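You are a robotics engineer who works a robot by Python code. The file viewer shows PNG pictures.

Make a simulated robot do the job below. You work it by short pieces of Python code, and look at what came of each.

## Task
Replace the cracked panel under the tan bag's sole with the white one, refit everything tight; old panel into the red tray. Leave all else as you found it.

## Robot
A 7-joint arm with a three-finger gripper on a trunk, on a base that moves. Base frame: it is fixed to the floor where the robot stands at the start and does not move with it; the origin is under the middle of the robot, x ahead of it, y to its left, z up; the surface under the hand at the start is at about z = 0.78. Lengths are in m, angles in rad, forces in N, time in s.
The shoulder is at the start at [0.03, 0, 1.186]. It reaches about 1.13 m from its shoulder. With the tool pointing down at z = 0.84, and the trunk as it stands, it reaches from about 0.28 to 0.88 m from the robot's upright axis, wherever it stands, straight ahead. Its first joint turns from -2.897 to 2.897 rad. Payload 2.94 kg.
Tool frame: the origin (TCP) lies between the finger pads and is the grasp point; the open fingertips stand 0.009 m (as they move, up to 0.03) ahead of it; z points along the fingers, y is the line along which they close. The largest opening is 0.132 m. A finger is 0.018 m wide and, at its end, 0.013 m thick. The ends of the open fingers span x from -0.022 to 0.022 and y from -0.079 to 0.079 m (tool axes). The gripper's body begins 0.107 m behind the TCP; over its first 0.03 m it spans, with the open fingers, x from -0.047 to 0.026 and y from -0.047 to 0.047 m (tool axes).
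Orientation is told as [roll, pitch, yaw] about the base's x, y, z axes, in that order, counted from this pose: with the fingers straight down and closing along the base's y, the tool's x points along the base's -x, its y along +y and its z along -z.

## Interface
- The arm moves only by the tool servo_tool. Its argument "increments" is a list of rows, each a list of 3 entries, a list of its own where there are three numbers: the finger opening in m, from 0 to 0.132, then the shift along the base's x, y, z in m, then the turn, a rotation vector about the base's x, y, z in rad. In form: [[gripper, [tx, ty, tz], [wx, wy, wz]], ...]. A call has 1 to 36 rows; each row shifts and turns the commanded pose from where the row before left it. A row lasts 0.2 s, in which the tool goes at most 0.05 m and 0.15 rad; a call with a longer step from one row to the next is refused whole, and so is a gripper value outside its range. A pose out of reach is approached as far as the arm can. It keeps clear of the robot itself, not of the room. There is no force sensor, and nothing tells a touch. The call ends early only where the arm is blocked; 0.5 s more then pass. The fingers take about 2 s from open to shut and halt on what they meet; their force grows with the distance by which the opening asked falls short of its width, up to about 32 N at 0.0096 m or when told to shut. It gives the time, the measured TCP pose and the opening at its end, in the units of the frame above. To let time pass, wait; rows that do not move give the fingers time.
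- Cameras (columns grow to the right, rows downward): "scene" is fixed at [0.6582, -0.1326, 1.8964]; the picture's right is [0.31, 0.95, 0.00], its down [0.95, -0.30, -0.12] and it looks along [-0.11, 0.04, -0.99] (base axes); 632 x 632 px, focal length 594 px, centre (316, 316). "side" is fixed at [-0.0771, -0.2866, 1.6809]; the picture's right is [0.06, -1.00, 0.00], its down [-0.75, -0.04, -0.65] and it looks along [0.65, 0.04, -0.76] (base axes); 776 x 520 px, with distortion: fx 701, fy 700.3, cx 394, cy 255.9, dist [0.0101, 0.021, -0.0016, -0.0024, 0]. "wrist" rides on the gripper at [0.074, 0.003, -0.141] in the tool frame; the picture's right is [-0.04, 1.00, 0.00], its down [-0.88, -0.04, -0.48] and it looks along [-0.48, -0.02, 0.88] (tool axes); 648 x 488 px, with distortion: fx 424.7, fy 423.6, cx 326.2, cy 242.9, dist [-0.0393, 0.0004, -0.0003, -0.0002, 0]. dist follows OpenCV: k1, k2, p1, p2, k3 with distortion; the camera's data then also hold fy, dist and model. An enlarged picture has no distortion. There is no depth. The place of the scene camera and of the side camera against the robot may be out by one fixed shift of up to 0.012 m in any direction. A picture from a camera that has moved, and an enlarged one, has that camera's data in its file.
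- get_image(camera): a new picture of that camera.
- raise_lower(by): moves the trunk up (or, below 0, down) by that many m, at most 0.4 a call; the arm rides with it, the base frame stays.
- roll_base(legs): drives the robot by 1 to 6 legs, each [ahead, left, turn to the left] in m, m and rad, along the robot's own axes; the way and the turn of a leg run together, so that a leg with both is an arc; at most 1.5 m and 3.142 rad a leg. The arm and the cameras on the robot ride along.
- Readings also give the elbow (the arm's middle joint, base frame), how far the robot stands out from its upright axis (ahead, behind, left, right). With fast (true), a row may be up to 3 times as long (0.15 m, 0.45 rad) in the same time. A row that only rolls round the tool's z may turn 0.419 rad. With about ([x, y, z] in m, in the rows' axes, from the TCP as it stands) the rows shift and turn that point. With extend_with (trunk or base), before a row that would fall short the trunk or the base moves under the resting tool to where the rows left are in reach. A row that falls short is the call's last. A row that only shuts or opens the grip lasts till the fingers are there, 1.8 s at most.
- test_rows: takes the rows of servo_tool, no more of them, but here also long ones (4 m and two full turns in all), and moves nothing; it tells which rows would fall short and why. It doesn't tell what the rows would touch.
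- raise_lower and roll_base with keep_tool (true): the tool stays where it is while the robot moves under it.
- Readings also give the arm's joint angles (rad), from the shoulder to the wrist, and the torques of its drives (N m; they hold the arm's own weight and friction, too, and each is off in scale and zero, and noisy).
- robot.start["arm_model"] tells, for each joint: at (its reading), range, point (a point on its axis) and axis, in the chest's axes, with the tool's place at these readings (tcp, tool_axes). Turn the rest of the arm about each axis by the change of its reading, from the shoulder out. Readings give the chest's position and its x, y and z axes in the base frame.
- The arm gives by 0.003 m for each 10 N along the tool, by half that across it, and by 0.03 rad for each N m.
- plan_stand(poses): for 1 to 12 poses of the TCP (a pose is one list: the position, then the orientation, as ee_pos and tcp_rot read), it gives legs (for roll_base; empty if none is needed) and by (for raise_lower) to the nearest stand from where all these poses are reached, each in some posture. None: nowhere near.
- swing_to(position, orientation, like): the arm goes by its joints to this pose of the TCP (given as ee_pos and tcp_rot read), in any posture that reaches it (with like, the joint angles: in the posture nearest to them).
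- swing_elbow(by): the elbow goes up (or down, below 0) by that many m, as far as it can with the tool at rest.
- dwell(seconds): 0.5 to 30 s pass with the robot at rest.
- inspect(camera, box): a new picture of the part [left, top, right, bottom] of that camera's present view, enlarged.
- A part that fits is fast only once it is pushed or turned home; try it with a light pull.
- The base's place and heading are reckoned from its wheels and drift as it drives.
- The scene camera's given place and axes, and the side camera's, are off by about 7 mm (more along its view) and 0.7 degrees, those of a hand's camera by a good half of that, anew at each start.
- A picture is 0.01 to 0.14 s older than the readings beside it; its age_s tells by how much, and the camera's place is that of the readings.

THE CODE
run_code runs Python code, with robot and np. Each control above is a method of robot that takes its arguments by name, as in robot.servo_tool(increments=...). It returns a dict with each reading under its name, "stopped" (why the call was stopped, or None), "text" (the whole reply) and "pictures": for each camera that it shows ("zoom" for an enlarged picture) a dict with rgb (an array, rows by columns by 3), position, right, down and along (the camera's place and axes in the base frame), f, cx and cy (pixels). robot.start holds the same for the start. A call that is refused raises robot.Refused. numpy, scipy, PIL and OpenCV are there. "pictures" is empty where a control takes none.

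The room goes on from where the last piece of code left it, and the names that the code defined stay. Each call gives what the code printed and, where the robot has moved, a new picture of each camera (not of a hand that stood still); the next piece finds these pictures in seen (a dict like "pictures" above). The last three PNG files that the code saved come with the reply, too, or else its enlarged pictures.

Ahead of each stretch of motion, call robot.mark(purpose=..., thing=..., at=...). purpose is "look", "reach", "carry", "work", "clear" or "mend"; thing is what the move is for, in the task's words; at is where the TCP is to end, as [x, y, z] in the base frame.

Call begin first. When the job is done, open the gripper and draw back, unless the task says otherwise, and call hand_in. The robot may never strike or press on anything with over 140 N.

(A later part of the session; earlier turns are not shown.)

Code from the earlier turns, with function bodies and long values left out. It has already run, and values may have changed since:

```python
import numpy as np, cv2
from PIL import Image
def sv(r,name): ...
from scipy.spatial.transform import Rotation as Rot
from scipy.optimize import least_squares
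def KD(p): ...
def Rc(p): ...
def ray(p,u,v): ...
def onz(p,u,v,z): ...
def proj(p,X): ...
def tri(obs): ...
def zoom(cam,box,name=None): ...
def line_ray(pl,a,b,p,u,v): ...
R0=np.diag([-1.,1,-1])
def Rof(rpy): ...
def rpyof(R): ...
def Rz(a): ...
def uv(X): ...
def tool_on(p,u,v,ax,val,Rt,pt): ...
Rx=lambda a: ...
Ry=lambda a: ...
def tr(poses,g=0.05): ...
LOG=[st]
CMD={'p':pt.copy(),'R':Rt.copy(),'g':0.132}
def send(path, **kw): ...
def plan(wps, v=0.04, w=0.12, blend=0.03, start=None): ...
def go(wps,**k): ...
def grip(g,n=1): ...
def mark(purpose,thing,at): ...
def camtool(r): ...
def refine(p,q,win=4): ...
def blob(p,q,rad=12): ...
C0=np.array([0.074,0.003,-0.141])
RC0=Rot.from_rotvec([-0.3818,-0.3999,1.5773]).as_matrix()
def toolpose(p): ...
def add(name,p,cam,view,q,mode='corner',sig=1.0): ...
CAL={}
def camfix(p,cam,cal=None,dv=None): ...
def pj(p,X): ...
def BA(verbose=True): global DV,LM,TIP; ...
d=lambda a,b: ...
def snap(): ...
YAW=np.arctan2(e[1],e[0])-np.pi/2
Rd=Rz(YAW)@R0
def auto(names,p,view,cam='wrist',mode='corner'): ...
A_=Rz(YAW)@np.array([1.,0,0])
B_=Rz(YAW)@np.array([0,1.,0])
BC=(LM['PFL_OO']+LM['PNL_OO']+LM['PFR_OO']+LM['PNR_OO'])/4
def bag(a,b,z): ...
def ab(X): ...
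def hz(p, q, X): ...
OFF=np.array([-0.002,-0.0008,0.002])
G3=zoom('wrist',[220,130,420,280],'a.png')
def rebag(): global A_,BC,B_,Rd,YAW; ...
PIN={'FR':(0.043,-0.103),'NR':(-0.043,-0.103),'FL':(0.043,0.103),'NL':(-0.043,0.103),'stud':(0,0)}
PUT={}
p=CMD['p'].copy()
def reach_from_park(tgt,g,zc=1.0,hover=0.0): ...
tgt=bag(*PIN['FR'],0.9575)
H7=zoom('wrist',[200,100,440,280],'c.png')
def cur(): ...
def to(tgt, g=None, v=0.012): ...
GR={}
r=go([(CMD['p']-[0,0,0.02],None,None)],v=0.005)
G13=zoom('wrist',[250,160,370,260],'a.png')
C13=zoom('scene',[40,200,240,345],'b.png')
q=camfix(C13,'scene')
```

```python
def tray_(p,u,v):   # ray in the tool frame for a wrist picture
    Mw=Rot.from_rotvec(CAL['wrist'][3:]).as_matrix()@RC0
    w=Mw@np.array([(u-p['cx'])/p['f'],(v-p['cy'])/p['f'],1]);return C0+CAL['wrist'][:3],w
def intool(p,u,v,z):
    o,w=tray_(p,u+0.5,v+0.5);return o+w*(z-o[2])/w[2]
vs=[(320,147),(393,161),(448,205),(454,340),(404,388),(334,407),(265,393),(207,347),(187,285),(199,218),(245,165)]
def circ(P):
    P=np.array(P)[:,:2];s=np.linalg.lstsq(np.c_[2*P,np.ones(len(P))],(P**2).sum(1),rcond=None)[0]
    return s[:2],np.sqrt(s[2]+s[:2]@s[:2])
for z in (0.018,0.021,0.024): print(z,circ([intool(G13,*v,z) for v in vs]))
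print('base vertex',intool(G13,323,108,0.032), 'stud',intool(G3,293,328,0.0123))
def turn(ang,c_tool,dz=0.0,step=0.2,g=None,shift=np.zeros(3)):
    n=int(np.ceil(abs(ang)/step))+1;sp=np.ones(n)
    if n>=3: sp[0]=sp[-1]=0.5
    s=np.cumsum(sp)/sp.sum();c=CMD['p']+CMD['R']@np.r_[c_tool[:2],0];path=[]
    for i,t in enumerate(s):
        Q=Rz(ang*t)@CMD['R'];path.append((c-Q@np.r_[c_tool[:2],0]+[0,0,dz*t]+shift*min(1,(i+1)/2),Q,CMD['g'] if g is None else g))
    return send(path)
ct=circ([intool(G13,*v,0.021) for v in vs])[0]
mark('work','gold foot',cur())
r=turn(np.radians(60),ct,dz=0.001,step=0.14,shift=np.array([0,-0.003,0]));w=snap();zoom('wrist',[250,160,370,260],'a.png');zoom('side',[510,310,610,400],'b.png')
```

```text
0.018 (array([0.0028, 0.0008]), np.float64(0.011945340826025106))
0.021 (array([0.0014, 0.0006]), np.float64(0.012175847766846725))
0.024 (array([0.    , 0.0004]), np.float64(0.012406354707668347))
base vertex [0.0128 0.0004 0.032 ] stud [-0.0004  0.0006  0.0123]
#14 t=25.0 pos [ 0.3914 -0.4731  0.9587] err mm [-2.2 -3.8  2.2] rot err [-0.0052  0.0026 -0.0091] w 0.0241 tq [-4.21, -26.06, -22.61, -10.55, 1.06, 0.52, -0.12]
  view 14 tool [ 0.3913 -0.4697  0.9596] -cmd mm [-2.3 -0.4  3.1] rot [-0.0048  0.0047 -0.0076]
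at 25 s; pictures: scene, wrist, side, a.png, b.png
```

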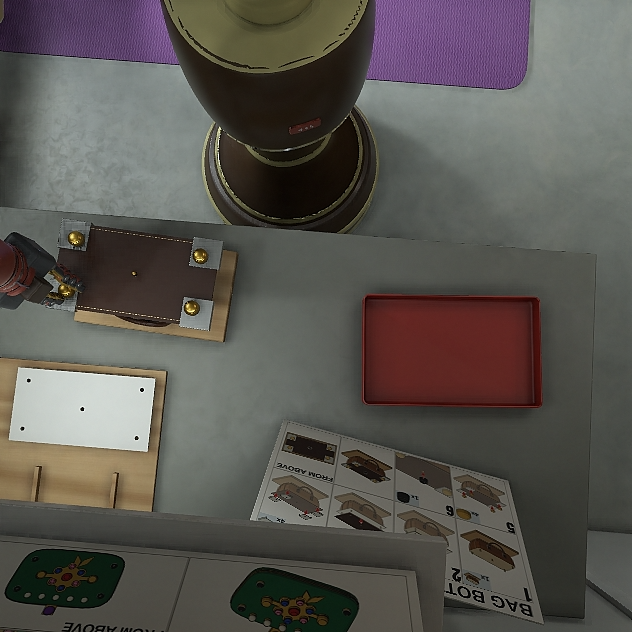

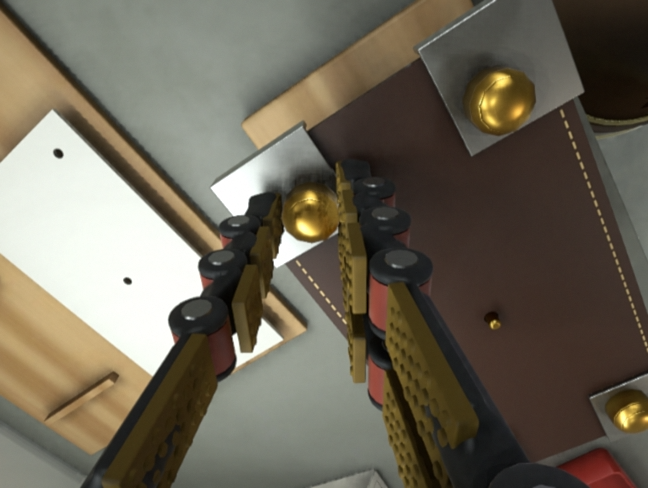

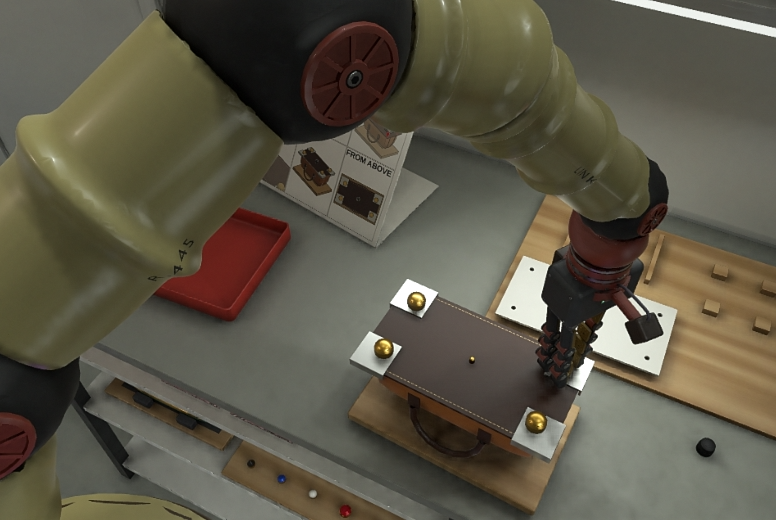

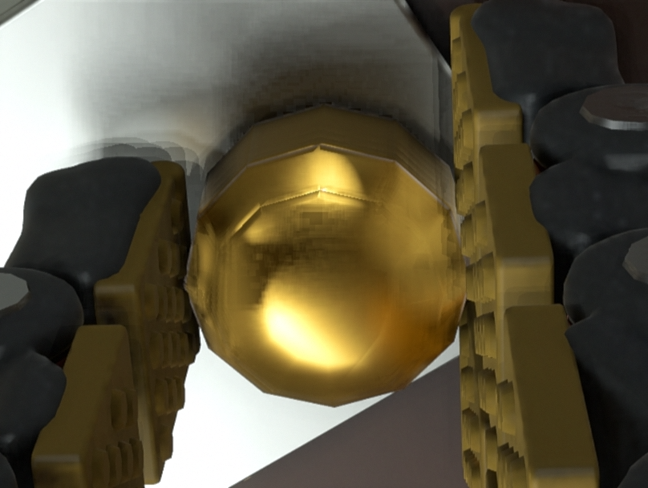

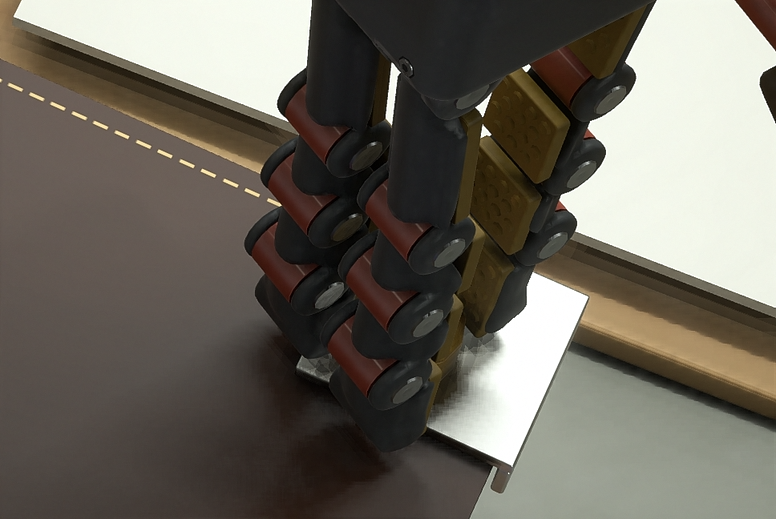

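```python
from scipy.ndimage import map_coordinates, gaussian_filter
def tipz(w): return 0.030-(0.0655-np.sqrt(0.0655**2-(w/2-0.0175)**2))
def wfix(p): return camfix(p,'wrist')
def hull_mask(p,sets,m=None,grow=3):
    m=np.zeros(p['rgb'].shape[:2],np.uint8) if m is None else m
    for S_ in sets:
        u=pj(p,np.array(S_));u=np.clip(u,-3000,3000)
        cv2.fillConvexPoly(m,cv2.convexHull(np.round(u).astype(np.int32)),1)
    return cv2.dilate(m,np.ones((2*grow+1,2*grow+1),np.uint8))
def finger_sets(t,R,w):
    out=[];tz=tipz(w)
    for s,hx in ((1,0.023),(-1,0.010)):
        a=[(x,s*y,z) for x in (-hx,hx) for y,z in ((w/2,tz),(w/2+0.014,tz),(w/2+0.024,tz-0.026),(w/2+0.026,tz-0.09),(w/2,tz-0.09))]
        b=[(x,s*y,z) for x in (-hx,hx) for y,z in ((w/2,tz-0.075),(w/2+0.026,tz-0.085),(0.018,-0.1),(0.045,-0.1))]
        out+=[[t+R@np.array(v) for v in a],[t+R@np.array(v) for v in b]]
    return out
def cyl(c,r,z0,z1): return [np.array([c[0]+r*np.cos(a),c[1]+r*np.sin(a),z]) for a in np.linspace(0,6.28,13) for z in (z0,z1)]
def place(P,pose):  # pose x,y,z,yaw[,roll,pitch]
    R=Rz(pose[3])
    if len(pose)>4: R=R@Rx(pose[4])@Ry(pose[5])
    return np.atleast_2d(P)@R.T+np.array(pose[:3])
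def edgefit(views,segs,pose,free=(0,1,3),rng=(8,4,2.5),name=None,step=0.002,thr=4,quiet=False):
    # views: list of (fixed pic, mask); segs: list of (a,b) in the part's frame
    pose=np.array(pose,float);free=list(free);P=[];D=[]
    for a,b in segs:
        a=np.array(a,float);b=np.array(b,float);L=np.linalg.norm(b-a);n=max(2,int(L/step))
        for t in (np.arange(n)+0.5)/n: P.append(a+(b-a)*t);D.append((b-a)/L)
    P=np.array(P);D=np.array(D)
    ims=[gaussian_filter(p['rgb'].astype(float),(0.6,0.6,0)) for p,m in views]
    for R_ in rng:
        M=[]
        for (p,m),im in zip(views,ims):
            X=place(P,pose);front=((X-p['position'])@p['along'])>0.03
            u=pj(p,X);t=pj(p,place(P+D*1e-3,pose))-u;t/=np.linalg.norm(t,axis=1)[:,None];nn=np.c_[-t[:,1],t[:,0]]
            H,W=im.shape[:2];ok=front&(u[:,0]>R_+2)&(u[:,0]<W-R_-2)&(u[:,1]>R_+2)&(u[:,1]<H-R_-2)
            if m is not None: ok[ok]&=m[u[ok,1].astype(int),u[ok,0].astype(int)]==0
            idx=np.where(ok)[0];s=np.arange(-R_,R_+.01,0.25)
            if len(idx)==0: M.append((idx,np.zeros((0,2)),np.zeros((0,2))));continue
            Q=u[idx,None]+s[None,:,None]*nn[idx,None]-0.5
            pr=np.stack([np.mean([map_coordinates(im[...,c],[Q[...,1]+k*t[idx,None,1],Q[...,0]+k*t[idx,None,0]],order=1) for k in (-1,0,1)],0) for c in range(3)],-1)
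            g=np.linalg.norm(pr[:,4:]-pr[:,:-4],axis=2)/1.73;ss=s[2:-2]
            j=np.argmax(g*np.exp(-0.5*(ss/R_)**2),1);gm=g[np.arange(len(j)),j]
            wt=np.clip(g-0.6*gm[:,None],0,None)*(abs(ss[None]-ss[j][:,None])<1.6);sb=(wt*ss).sum(1)/(wt.sum(1)+1e-9)
            k=(gm>thr)&(j>0)&(j<len(ss)-1)
            M.append((idx[k],u[idx[k]]+sb[k,None]*nn[idx[k]],nn[idx[k]]))
        def res(x):
            q=pose.copy();q[free]=x
            return np.concatenate([((pj(p,place(P[i],q))-e)*nn).sum(1) for (p,m),(i,e,nn) in zip(views,M) if len(i)])
        s=least_squares(res,pose[free],loss='cauchy',f_scale=max(0.4,R_/6),x_scale=0.001);pose[free]=s.x
    rr=res(s.x)
    if not quiet: print('  fit',np.round(pose[:3],4),'deg',np.round(np.degrees(pose[3:]),2),'n',len(rr),'inl',int((abs(rr)<0.8).sum()),'med',round(float(np.median(abs(rr))),2))
    if name:
        p,m=views[0];k=2;im=cv2.resize(p['rgb'],None,fx=k,fy=k,interpolation=cv2.INTER_CUBIC)
        for v in pj(p,place(P,pose)): cv2.circle(im,(int(v[0]*k),int(v[1]*k)),1,(255,0,0),-1)
        for v in M[0][1]: cv2.circle(im,(int(v[0]*k),int(v[1]*k)),1,(0,255,0),-1)
        Image.fromarray(im).save(name)
    return pose
for k in ('NL','FL','NR','FR'): print(k,[np.round(ab(LM['P'+k+'_'+c])[:2]*1e3,1) for c in ('OO','II','ox','oy')])
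PA0,PA1,PB0,PB1=0.0261,0.0745,0.0859,0.1343
SG={'NL':(-1,1),'FL':(1,1),'NR':(-1,-1),'FR':(1,-1)}
def rect(a0,a1,b0,b1,z): 
    c=[(a0,b0,z),(a1,b0,z),(a1,b1,z),(a0,b1,z)];return [(c[i],c[(i+1)%4]) for i in range(4)]
def plate_segs(k): sa,sb=SG[k];return rect(sa*PA0,sa*PA1,sb*PB0,sb*PB1,0)
PLS=sum([plate_segs(k) for k in SG],[])
BAG=np.array([BC[0],BC[1],0.9255,YAW])
def wview(r=None,extra=()):
    r=r or LOG[-1];p=wfix(r['pictures']['wrist']);t,R=r['tp']
    return p,hull_mask(p,finger_sets(t,R,r['gripper_width'])+list(extra))
feet=lambda pose:[cyl(place((*PIN[k],0),pose)[0],0.0125,0.9255,0.942) for k in SG]
for i in (2,5,9,11): edgefit([wview(LOG[i],feet(BAG))],PLS,BAG,free=(0,1,2,3))
B2=BAG+[0,-0.0035,0,0]
for i in (13,14): o=edgefit([wview(LOG[i],feet(B2))],PLS,B2,free=(0,1,2,3),name='a.png');print(LOG[i]['tp'][0][2]-o[2])
```

```text
NL [array([-74.6, 134.2]), array([-26.3,  85.8]), array([-74.6,  85.7]), array([-26.3, 134. ])]
FL [array([ 74.6, 134.2]), array([25.9, 85.7]), array([74.4, 86.3]), array([ 26., 134.])]
NR [array([ -74.2, -134.4]), array([-26.1, -86.1]), array([-74.2, -85.7]), array([ -26.4, -134.1])]
FR [array([  74.2, -134. ]), array([ 26.2, -86. ]), array([ 74.3, -85.9]), array([  26.1, -134.1])]
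  fit [ 0.3969 -0.3565  0.9255] deg [-26.96] n 289 inl 277 med 0.15
  fit [ 0.3985 -0.3569  0.9247] deg [-26.83] n 304 inl 302 med 0.18
  fit [ 0.3977 -0.3563  0.9245] deg [-26.84] n 115 inl 115 med 0.11
  fit [ 0.3983 -0.3556  0.9248] deg [-26.8] n 72 inl 72 med 0.15
  fit [ 0.3978 -0.3594  0.9235] deg [-26.62] n 74 inl 74 med 0.13
0.03439801819056265
  fit [ 0.3984 -0.3586  0.9254] deg [-26.51] n 159 inl 127 med 0.27
0.03427127151502474
at 25 s; pictures: a.png
```

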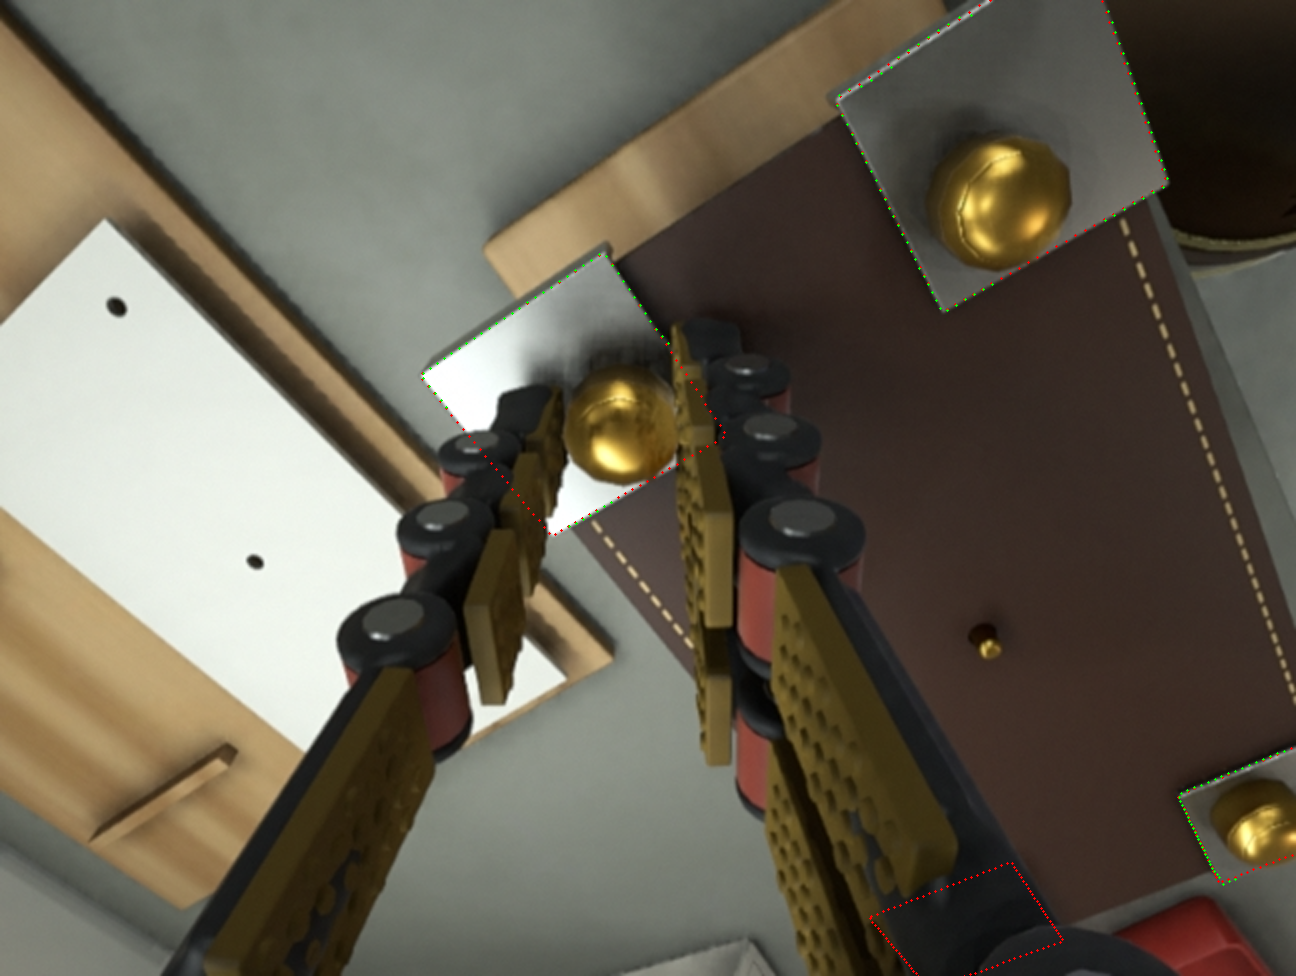

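```python
r=turn(np.radians(60),ct,dz=0.004,step=0.2,shift=np.array([0,-0.001,0]));w=snap();zoom('wrist',[250,160,370,260],'a.png');zoom('side',[510,310,610,400],'b.png')
o=edgefit([wview(LOG[-1],feet(B2))],PLS,B2,free=(0,1,2,3));print(LOG[-1]['tp'][0][2]-o[2])
print(r['text'])
```

```text
#15 t=26.9 pos [ 0.3915 -0.471   0.9596] err mm [-1.1 -1.8 -0.9] rot err [-0.007  -0.0004  0.0017] w 0.0241 tq [-2.52, -30.49, -25.7, -11.19, 0.61, 1.37, -0.2]
  view 15 tool [ 0.3896 -0.4706  0.9601] -cmd mm [-3.  -1.4 -0.5] rot [-0.0087  0.0003 -0.0012]
  fit [ 0.398  -0.3603  0.9261] deg [-27.23] n 96 inl 81 med 0.22
0.03394704332140408
time: 26.9
ee_pos: [0.3915, -0.471, 0.9596]
tcp_rot: [0.0, 0.007, 1.626]
gripper_width: 0.0241
joint angles: [0.916, 0.361, 0.496, 1.546, -0.003, 0.724, -2.538]
joint torques: [-2.52, -30.49, -25.7, -11.19, 0.61, 1.37, -0.2]
elbow: [0.199, -0.2181, 1.5097]
joints allow a turn about the tool's z of: [5.411, -0.349]
trunk travel left (down, up): [-0.25, 0.29]
robot x, y, heading: [-0.0017, 0.0019, -0.004]
stands out: [0.455, 0.27, 0.27, 0.565]
chest position: [0.0046, -0.0065, 1.1853]
chest axes: [[1.0, 0.0, -0.0041], [0.0001, 1.0, 0.0048], [0.0041, -0.0048, 1.0]]
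at 27 s; pictures: scene, wrist, side, a.png, b.png
```

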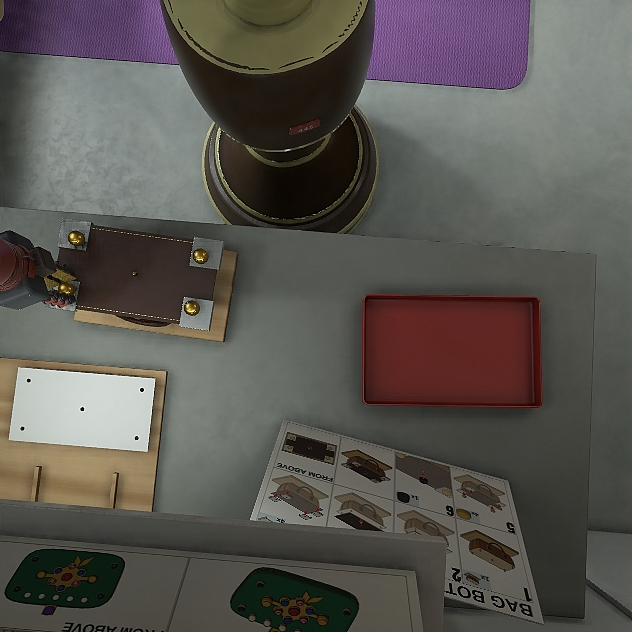

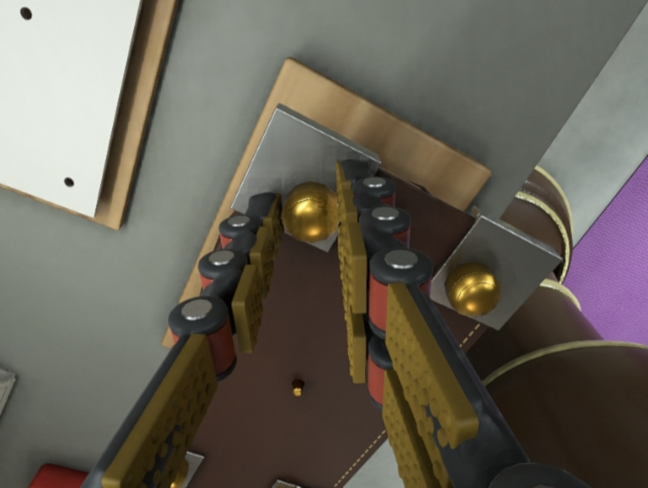

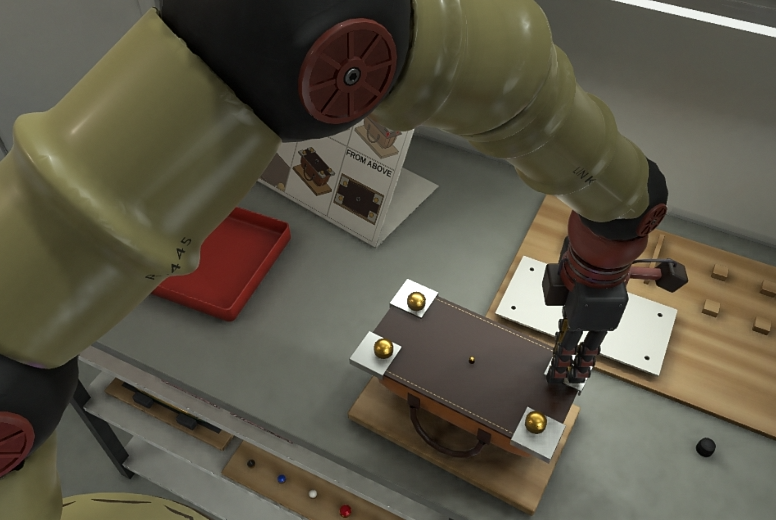

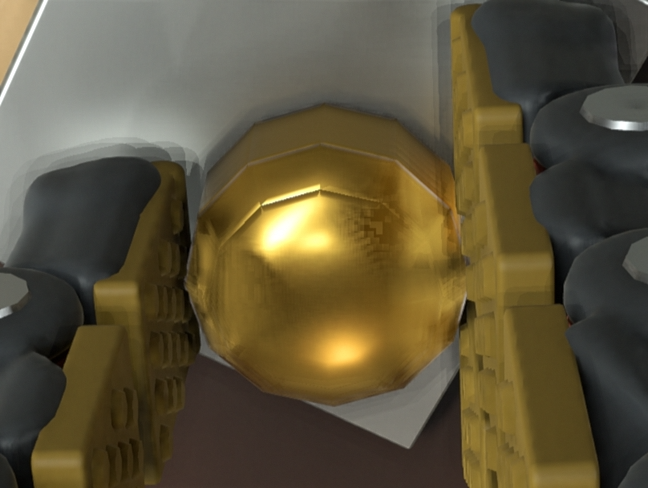

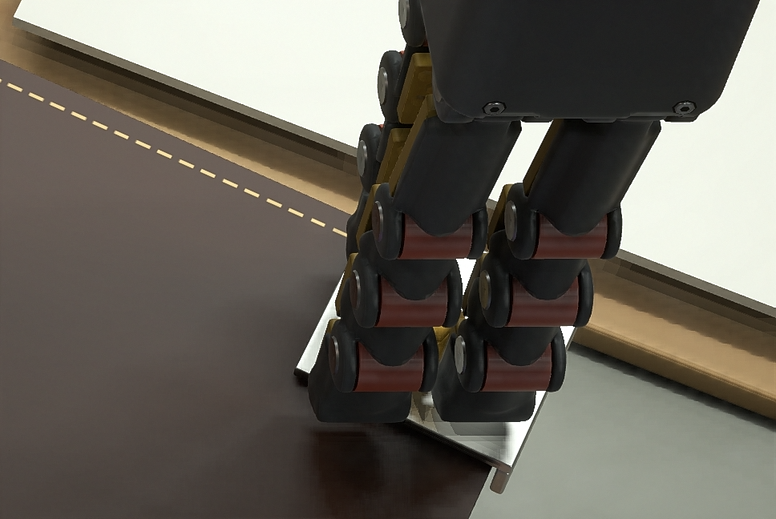

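```python
axis_cmd=CMD['p']+CMD['R']@np.r_[ct,0]
r=send([(CMD['p']-[0,0,0.002],CMD['R'],CMD['g']),(CMD['p']-[0,0,0.004],CMD['R'],0.04),(CMD['p']-[0,0,0.004],CMD['R'],0.04),(CMD['p']-[0,0,0.004],CMD['R'],0.04)])
w=snap()
r=turn(np.radians(-300),np.zeros(2),step=0.4,shift=np.r_[(axis_cmd-CMD['p'])[:2]+[0,-0.001],0]);w=snap()
print(r['text'])
G17=zoom('wrist',[250,160,370,260],'a.png');S17=zoom('side',[510,330,610,440],'b.png')
o=edgefit([wview(LOG[-1],feet(B2))],PLS,B2,free=(0,1,2,3));print(LOG[-1]['tp'][0][2]-o[2],place((*PIN['FR'],0),o),cur())
```

```text
#16 t=28.6 pos [ 0.3899 -0.4694  0.9591] err mm [-2.7 -0.2  2.6] rot err [ 0.0002 -0.004  -0.0003] w 0.04 tq [-0.36, -25.64, -21.92, -10.01, -0.03, -0.08, -0.26]
  view 16 tool [ 0.3888 -0.468   0.9603] -cmd mm [-3.8  1.2  3.8] rot [ 0.0017 -0.0028  0.0006]
#17 t=32.0 pos [ 0.3903 -0.4702  0.9586] err mm [-1.8  1.4  2.1] rot err [ 0.0045  0.0022 -0.0045] w 0.04 tq [-0.81, -24.98, -22.51, -10.7, -0.02, 0.08, -0.27]
  view 17 tool [ 0.3886 -0.4703  0.9594] -cmd mm [-3.5  1.3  2.9] rot [ 0.0031  0.0015 -0.0051]
time: 32.0
ee_pos: [0.3903, -0.4702, 0.9586]
tcp_rot: [-0.003, -0.004, 2.667]
gripper_width: 0.04
joint angles: [0.923, 0.367, 0.506, 1.524, 0.005, 0.744, 2.69]
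joint torques: [-0.81, -24.98, -22.51, -10.7, -0.02, 0.08, -0.27]
elbow: [0.1985, -0.222, 1.5098]
joints allow a turn about the tool's z of: [0.175, -5.585]
trunk travel left (down, up): [-0.25, 0.29]
robot x, y, heading: [-0.0017, 0.0019, -0.004]
stands out: [0.478, 0.27, 0.27, 0.539]
chest position: [0.0037, -0.0018, 1.185]
chest axes: [[1.0, 0.0, -0.0033], [0.0, 1.0, 0.0028], [0.0033, -0.0028, 1.0]]
  fit [ 0.3987 -0.3593  0.9245] deg [-26.85] n 112 inl 92 med 0.19
0.0349546541650223 [[ 0.3905 -0.4706  0.9245]] [ 0.3886 -0.4703  0.9594]
at 32 s; pictures: scene, wrist, side, a.png, b.png
```

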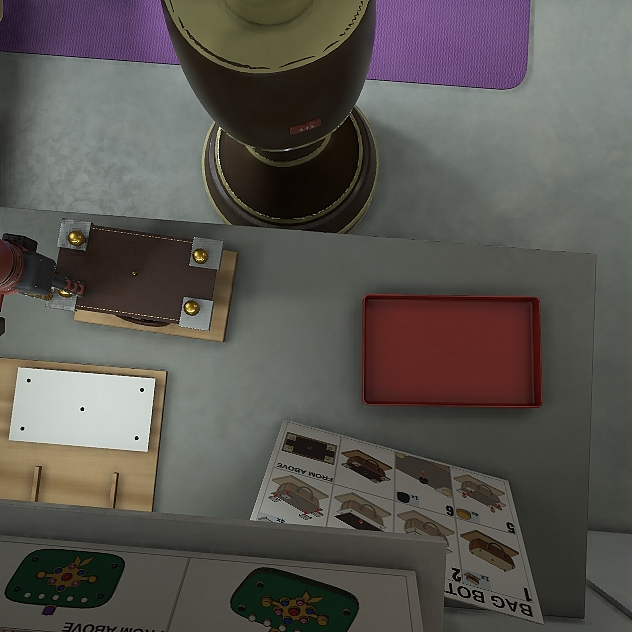

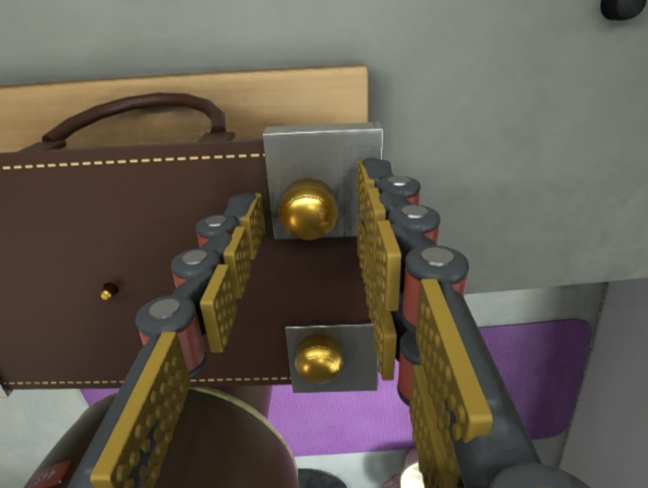

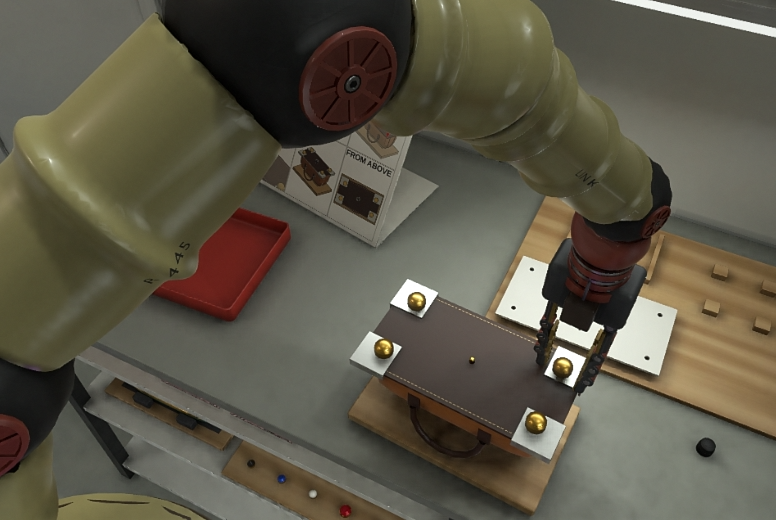

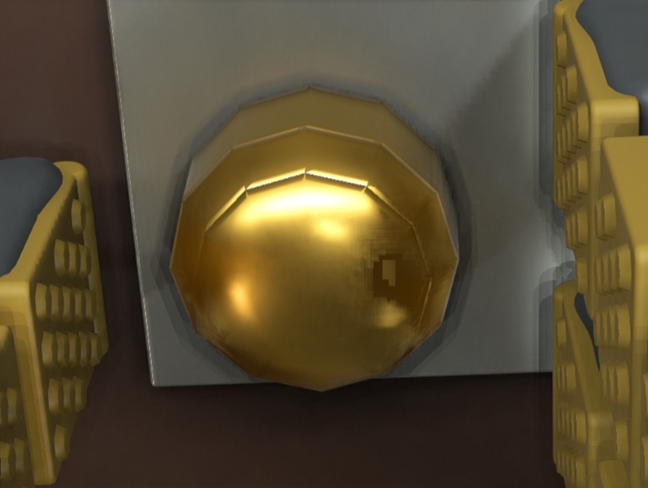

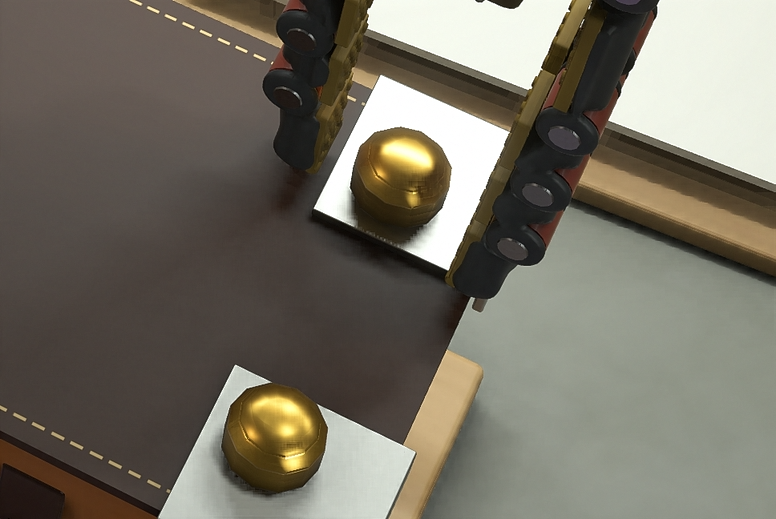

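```python
vs17=[(306,127),(381,144),(436,191),(459,258),(443,325),(391,372),(323,391),(254,379),(198,335),(171,270),(183,200),(234,149)]
print(circ([intool(G17,*v,0.023) for v in vs17]))
p=CMD['p']+np.array([0.0017,-0.0003,-0.0012])
r=send([(p,CMD['R'],0.034),(p,CMD['R'],0.030)]);r=grip(0.012);w=snap();G19=zoom('wrist',[250,160,370,260],'a.png')
r=turn(np.radians(150),np.zeros(2),dz=0.002,step=0.3);w=snap()
o=edgefit([wview(LOG[-1],feet(B2))],PLS,B2,free=(0,1,2,3));print(LOG[-1]['tp'][0][2]-o[2],place((*PIN['FR'],0),o),cur())
r=turn(np.radians(150),np.zeros(2),dz=0.003,step=0.3);w=snap()
o=edgefit([wview(LOG[-1],feet(B2))],PLS,B2,free=(0,1,2,3));print(LOG[-1]['tp'][0][2]-o[2],place((*PIN['FR'],0),o),cur())
zoom('wrist',[250,160,370,260],'b.png');zoom('side',[510,310,610,400],'c.png')
```

```text
(array([ 0.0021, -0.0006]), np.float64(0.012351568262516335))
#18 t=32.9 pos [ 0.3911 -0.4716  0.9573] err mm [-2.7  0.3  2. ] rot err [ 0.0045 -0.      0.0005] w 0.03 tq [-0.43, -25.67, -22.69, -10.75, 0.03, -0.01, -0.25]
#19 t=33.9 pos [ 0.3916 -0.4715  0.9576] err mm [-2.2  0.4  2.3] rot err [ 0.0072  0.0008 -0.0015] w 0.0241 tq [0.82, -25.69, -21.47, -9.77, -0.44, -0.03, -0.22]
  view 19 tool [ 0.3907 -0.4705  0.9589] -cmd mm [-3.1  1.4  3.6] rot [ 0.0058  0.0017 -0.003 ]
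#20 t=36.3 pos [ 0.3913 -0.4703  0.9592] err mm [-2.5  1.6  1.9] rot err [ 0.0015  0.0069 -0.0003] w 0.0241 tq [0.35, -25.13, -23.14, -11.56, -0.17, -0.41, -0.13]
  view 20 tool [ 0.391  -0.471   0.9589] -cmd mm [-2.8  0.9  1.5] rot [ 0.0003  0.0033 -0.0021]
  fit [ 0.3989 -0.3597  0.925 ] deg [-26.65] n 88 inl 87 med 0.14
0.033816225114731036 [[ 0.3911 -0.471   0.925 ]] [ 0.391  -0.471   0.9589]
#21 t=38.6 pos [ 0.3904 -0.4711  0.9591] err mm [-3.4  0.8 -1.2] rot err [-0.0011  0.0009  0.0017] w 0.0241 tq [-0.64, -30.93, -26.0, -11.91, -0.05, 0.56, -0.18]
  view 21 tool [ 0.3907 -0.4704  0.9588] -cmd mm [-3.1  1.5 -1.5] rot [-0.0011  0.0026  0.0029]
  fit [ 0.3987 -0.36    0.925 ] deg [-27.03] n 103 inl 83 med 0.23
0.03385210654229964 [[ 0.3902 -0.4713  0.925 ]] [ 0.3907 -0.4704  0.9588]
at 39 s; pictures: scene, wrist, side, a.png, b.png, c.png
```

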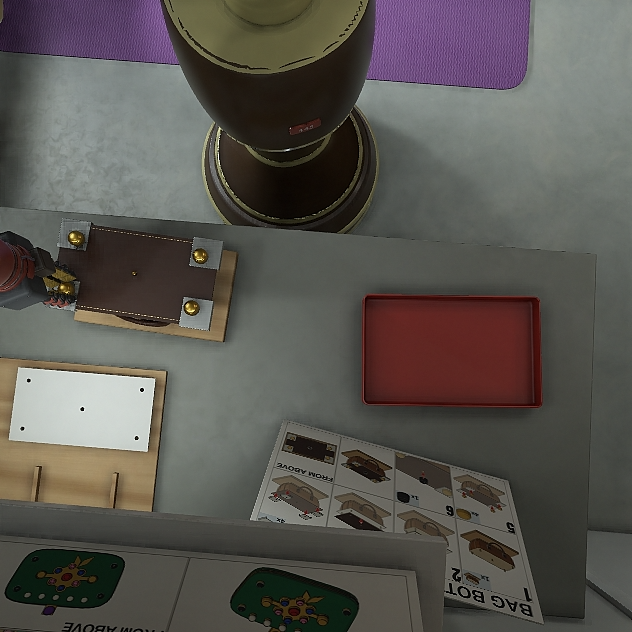

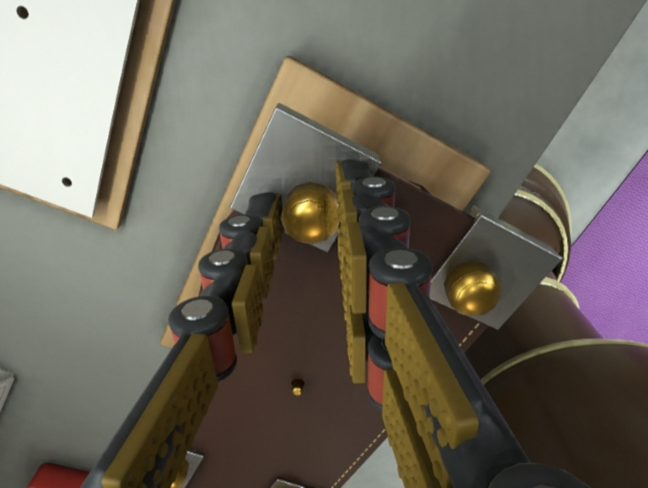

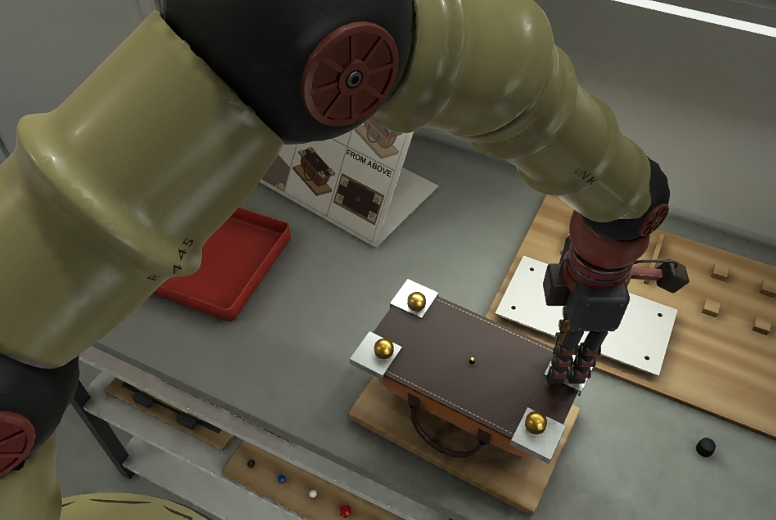

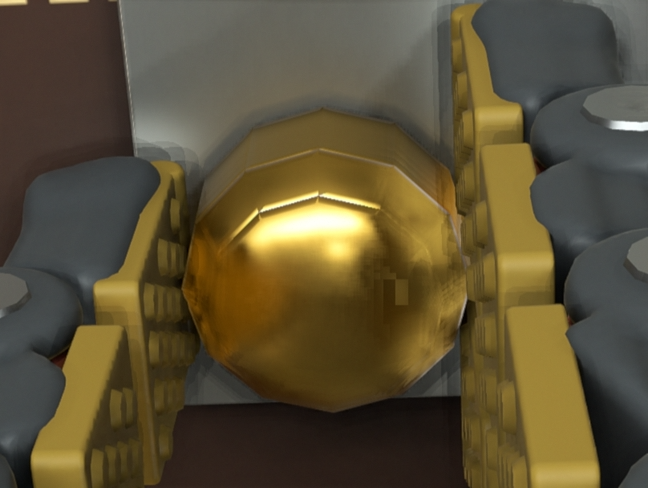

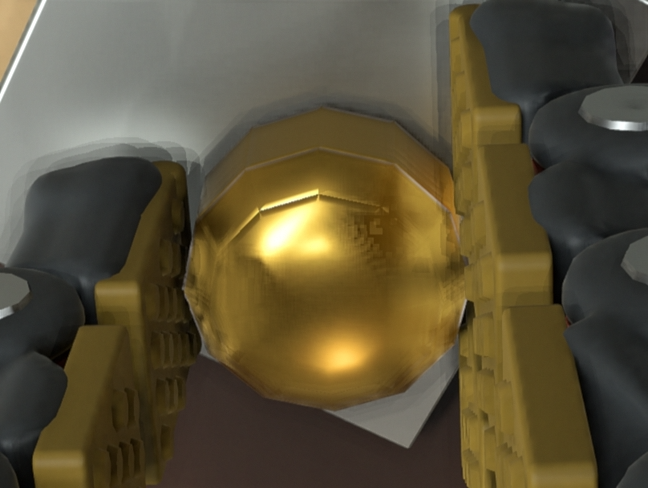

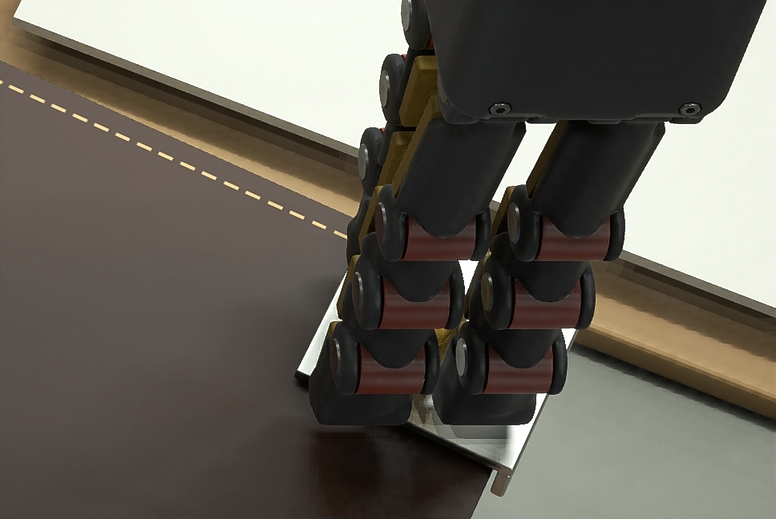

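```python
p=CMD['p'].copy()
r=send([(p-[0,0,0.002],CMD['R'],CMD['g']),(p-[0,0,0.004],CMD['R'],0.044),(p-[0,0,0.004],CMD['R'],0.044),(p-[0,0,0.004],CMD['R'],0.044)])
r=turn(np.radians(-120),np.zeros(2),step=0.4);w=snap()
S23=zoom('side',[510,330,610,440],'a.png');G23=zoom('wrist',[250,160,370,260],'b.png')
def shift(a,b,box):
    x0,y0,x1,y1=box
    f=lambda p:cv2.cvtColor(p['rgb'],cv2.COLOR_RGB2GRAY).astype(np.float32)
    M=np.array([[1,0,x0],[0,1,y0]],np.float32)
    cc,M=cv2.findTransformECC(f(a)[y0:y1,x0:x1],f(b),M,cv2.MOTION_TRANSLATION,(3,100,1e-5),None,3)
    return np.round(M[:,2]-[x0,y0],2),round(cc,3)
print('foot top edge',shift(S17,S23,(362,118,440,146)),'plate corner',shift(S17,S23,(360,62,420,105)),'NR foot',shift(S17,S23,(215,372,335,500)))
o=edgefit([wview(LOG[-1],feet(B2))],PLS,B2,free=(0,1,2,3));print(LOG[-1]['tp'][0][2]-o[2],place((*PIN['FR'],0),o),cur())
```

```text
#22 t=39.4 pos [ 0.3918 -0.4717  0.9584] err mm [-2.   0.2  2.1] rot err [-0.0011  0.0009  0.0017] w 0.0441 tq [-0.18, -25.82, -22.16, -10.48, 0.05, 0.06, -0.24]
#23 t=41.3 pos [ 0.39   -0.4704  0.9579] err mm [-3.8  1.5  1.6] rot err [ 0.0005  0.0009 -0.0039] w 0.0441 tq [-0.66, -24.88, -22.42, -10.65, 0.12, 0.11, -0.2]
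  view 23 tool [ 0.3911 -0.4704  0.959 ] -cmd mm [-2.7  1.5  2.6] rot [ 0.001   0.0001 -0.0025]
foot top edge (array([ 0.87, -1.58]), 0.986) plate corner (array([0.03, 0.05]), 0.999) NR foot (array([0.01, 0.01]), 0.996)
  fit [ 0.3988 -0.3593  0.9256] deg [-26.77] n 108 inl 107 med 0.13
0.03333946167718316 [[ 0.3908 -0.4707  0.9256]] [ 0.3911 -0.4704  0.959 ]
at 41 s; pictures: scene, wrist, side, a.png, b.png
```

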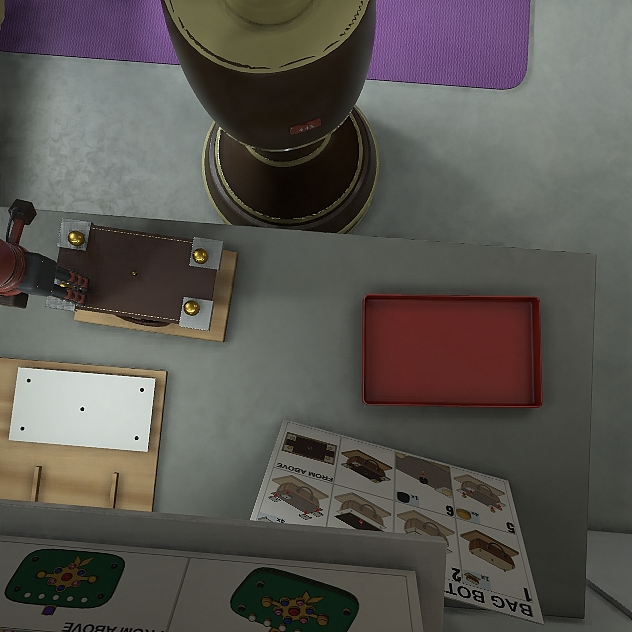

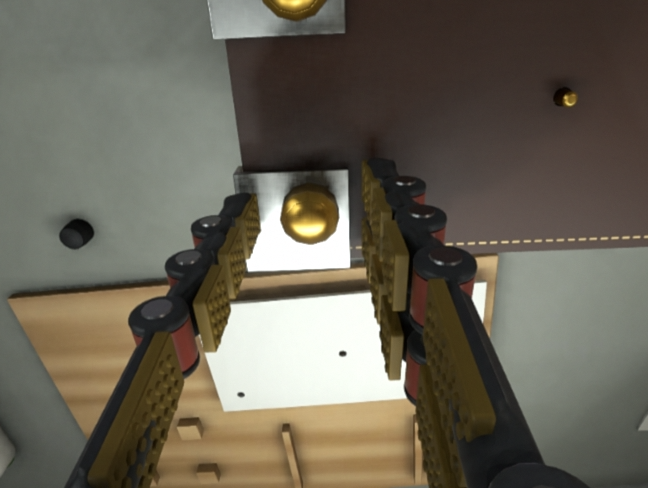

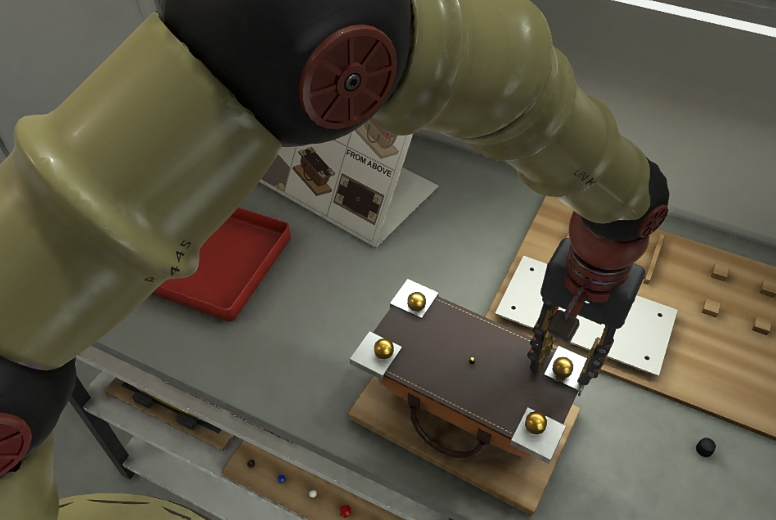

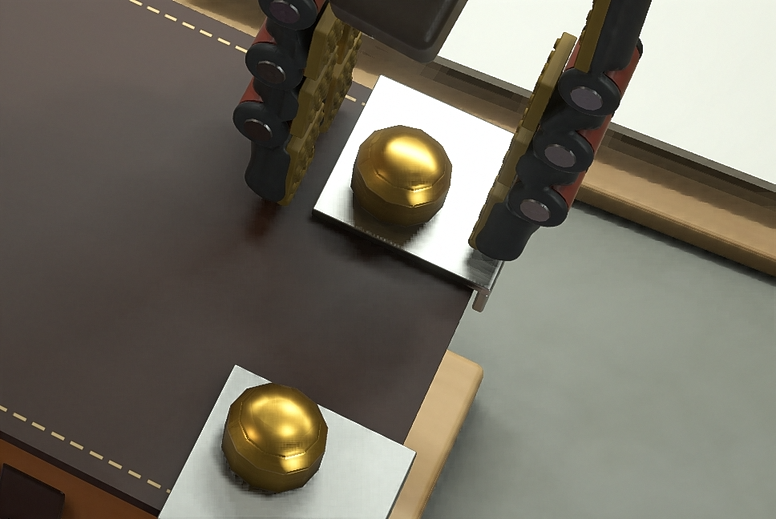

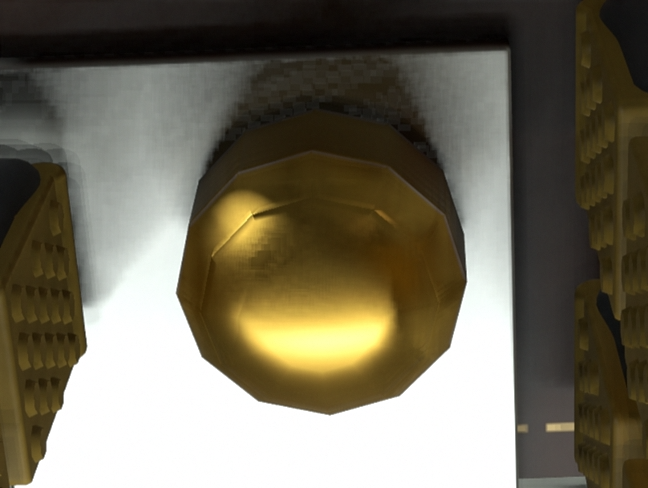

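```python
q=camfix(S23,'side');X=np.array([0.391,-0.47,0.937]);print('px per mm up',pj(q,X+[0,0,0.001])-pj(q,X))
def spin(p,R,ang,g,dz=0.0,step=0.4,zprof=None):
    n=int(np.ceil(abs(ang)/step+1));sp=np.ones(n)
    if n>=3: sp[0]=sp[-1]=0.5
    s=np.cumsum(sp)/sp.sum()
    return [(p+[0,0,dz*(t if zprof is None else zprof(t))],Rz(ang*t)@R,g) for t in s]
def bagfit(r=None,pose=None,free=(0,1,2,3),**k):
    pose=B2 if pose is None else pose
    return edgefit([wview(r,feet(pose))],PLS,pose,free=free,**k)
GOPEN,GSHUT=0.038,0.012
def height(k):
    o=bagfit(quiet=True);h=cur()[2]-o[2];e=place((*PIN[k],0),o)[0]-cur()
    print('  above plate mm',round(h*1e3,1),'pin-tool mm',np.round(e[:2]*1e3,1),'J7',LOG[-1]['joint angles'][6]);return h
B2=o.copy()
p0=CMD['p'].copy()
path=spin(p0,CMD['R'],np.radians(-180),GOPEN);R1=path[-1][1]
path+=[(p0,R1,GSHUT)]
path+=spin(p0,R1,np.radians(160),GSHUT,dz=0.0045,zprof=lambda t:min(1,2*t),step=0.36)
r=send(path);snap();height('FR')
```

```text
px per mm up [[ 0.7019 -2.0715]]
#24 t=46.5 pos [ 0.3888 -0.4704  0.958 ] err mm [-5.   1.5 -2.8] rot err [0.0059 0.0069 0.0022] w 0.0241 tq [-1.03, -32.26, -28.58, -14.79, -0.02, -0.73, -0.22]
  view 24 tool [ 0.3905 -0.4699  0.9593] -cmd mm [-3.3  2.1 -1.5] rot [ 0.0085  0.0044 -0.001 ]
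  above plate mm 33.7 pin-tool mm [ 0.6 -0.4] J7 -0.101
at 46 s; pictures: scene, wrist, side
```

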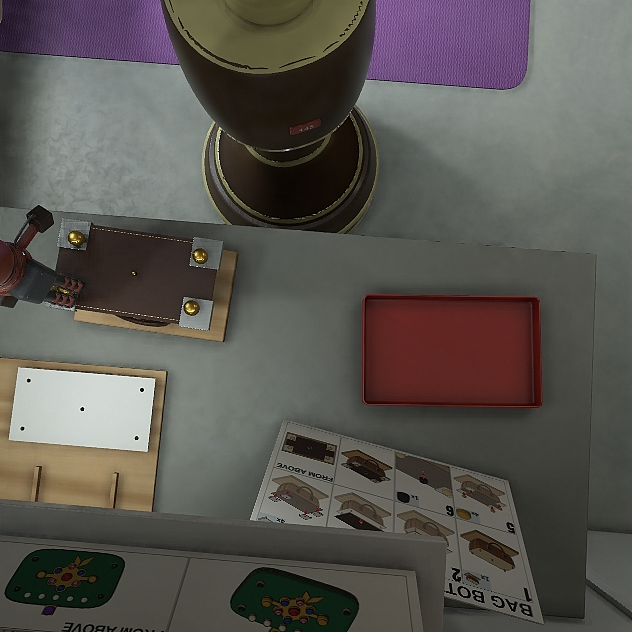

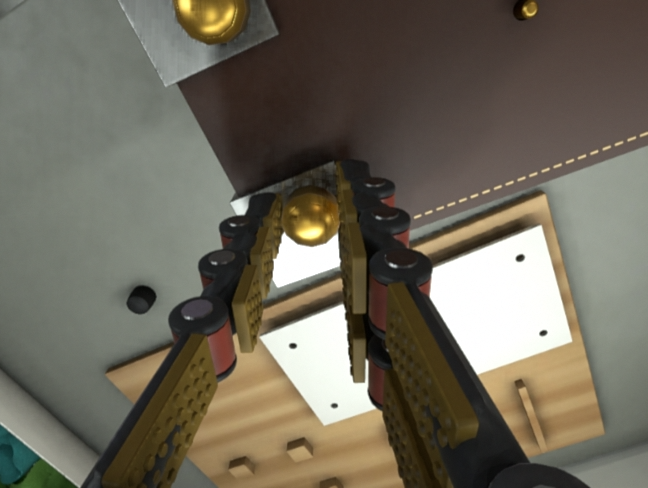

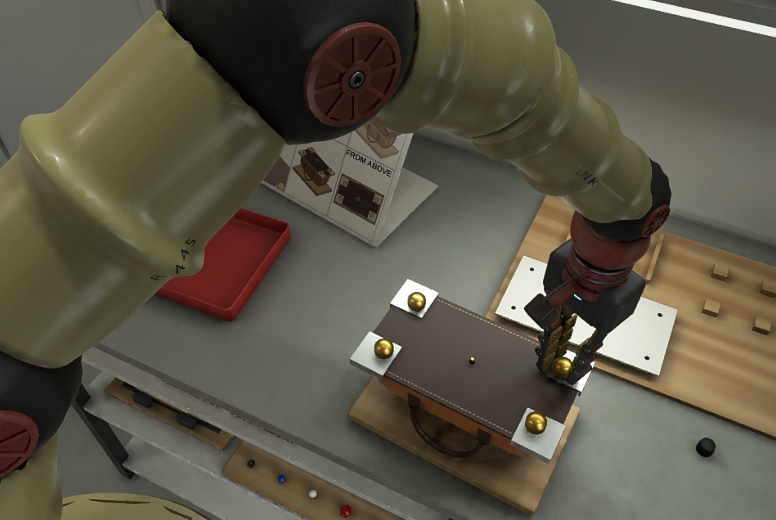

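```python
TOT=580
def loaded(ref): 
    t=LOG[-1]['joint torques'];return (t[1]+t[2]+t[3])-ref
ref=sum(LOG[23]['joint torques'][1:4]);print('load',loaded(ref))
r=send(spin(CMD['p'],CMD['R'],np.radians(155),GSHUT,dz=0.0002,step=0.36));TOT+=155;snap();h=height('FR');print(TOT,'load',loaded(ref))
if loaded(ref)<-5:
    p0=CMD['p']-[0,0,0.004];R_=CMD['R']
    path=[(p0,R_,GSHUT),(p0,R_,GOPEN)]+spin(p0,R_,np.radians(-315),GOPEN);R1=path[-1][1]
    path+=[(p0,R1,GSHUT)]+spin(p0,R1,np.radians(160),GSHUT,dz=0.0045,zprof=lambda t:min(1,2*t),step=0.36)
    r=send(path);TOT+=160;snap();h=height('FR');print(TOT,'load',loaded(ref))
zoom('side',[510,330,610,440],'a.png');
```

```text
load -17.679999999999993
#25 t=48.7 pos [ 0.3913 -0.4719  0.9596] err mm [-2.5  0.  -1.4] rot err [-0.0013  0.0006 -0.0001] w 0.0241 tq [-0.4, -30.15, -26.67, -12.35, 0.09, 0.89, -0.16]
  view 25 tool [ 0.3902 -0.471   0.9588] -cmd mm [-3.5  0.9 -2.2] rot [-0.0023  0.0019 -0.0012]
  above plate mm 33.9 pin-tool mm [-0.4 -0.3] J7 -2.805
735 load -11.219999999999999
#26 t=56.1 pos [ 0.3905 -0.4708  0.9599] err mm [-3.3  1.1 -1.6] rot err [0.     0.     0.0032] w 0.0241 tq [-1.91, -32.87, -28.51, -13.98, 0.22, 0.0, -0.15]
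  view 26 tool [ 0.39   -0.47    0.9602] -cmd mm [-3.8  2.  -1.3] rot [ 0.0006 -0.0009  0.0015]
  above plate mm 35.0 pin-tool mm [ 0.3 -0.2] J7 -0.103
895 load -17.409999999999997
at 56 s; pictures: scene, wrist, side, a.png
```

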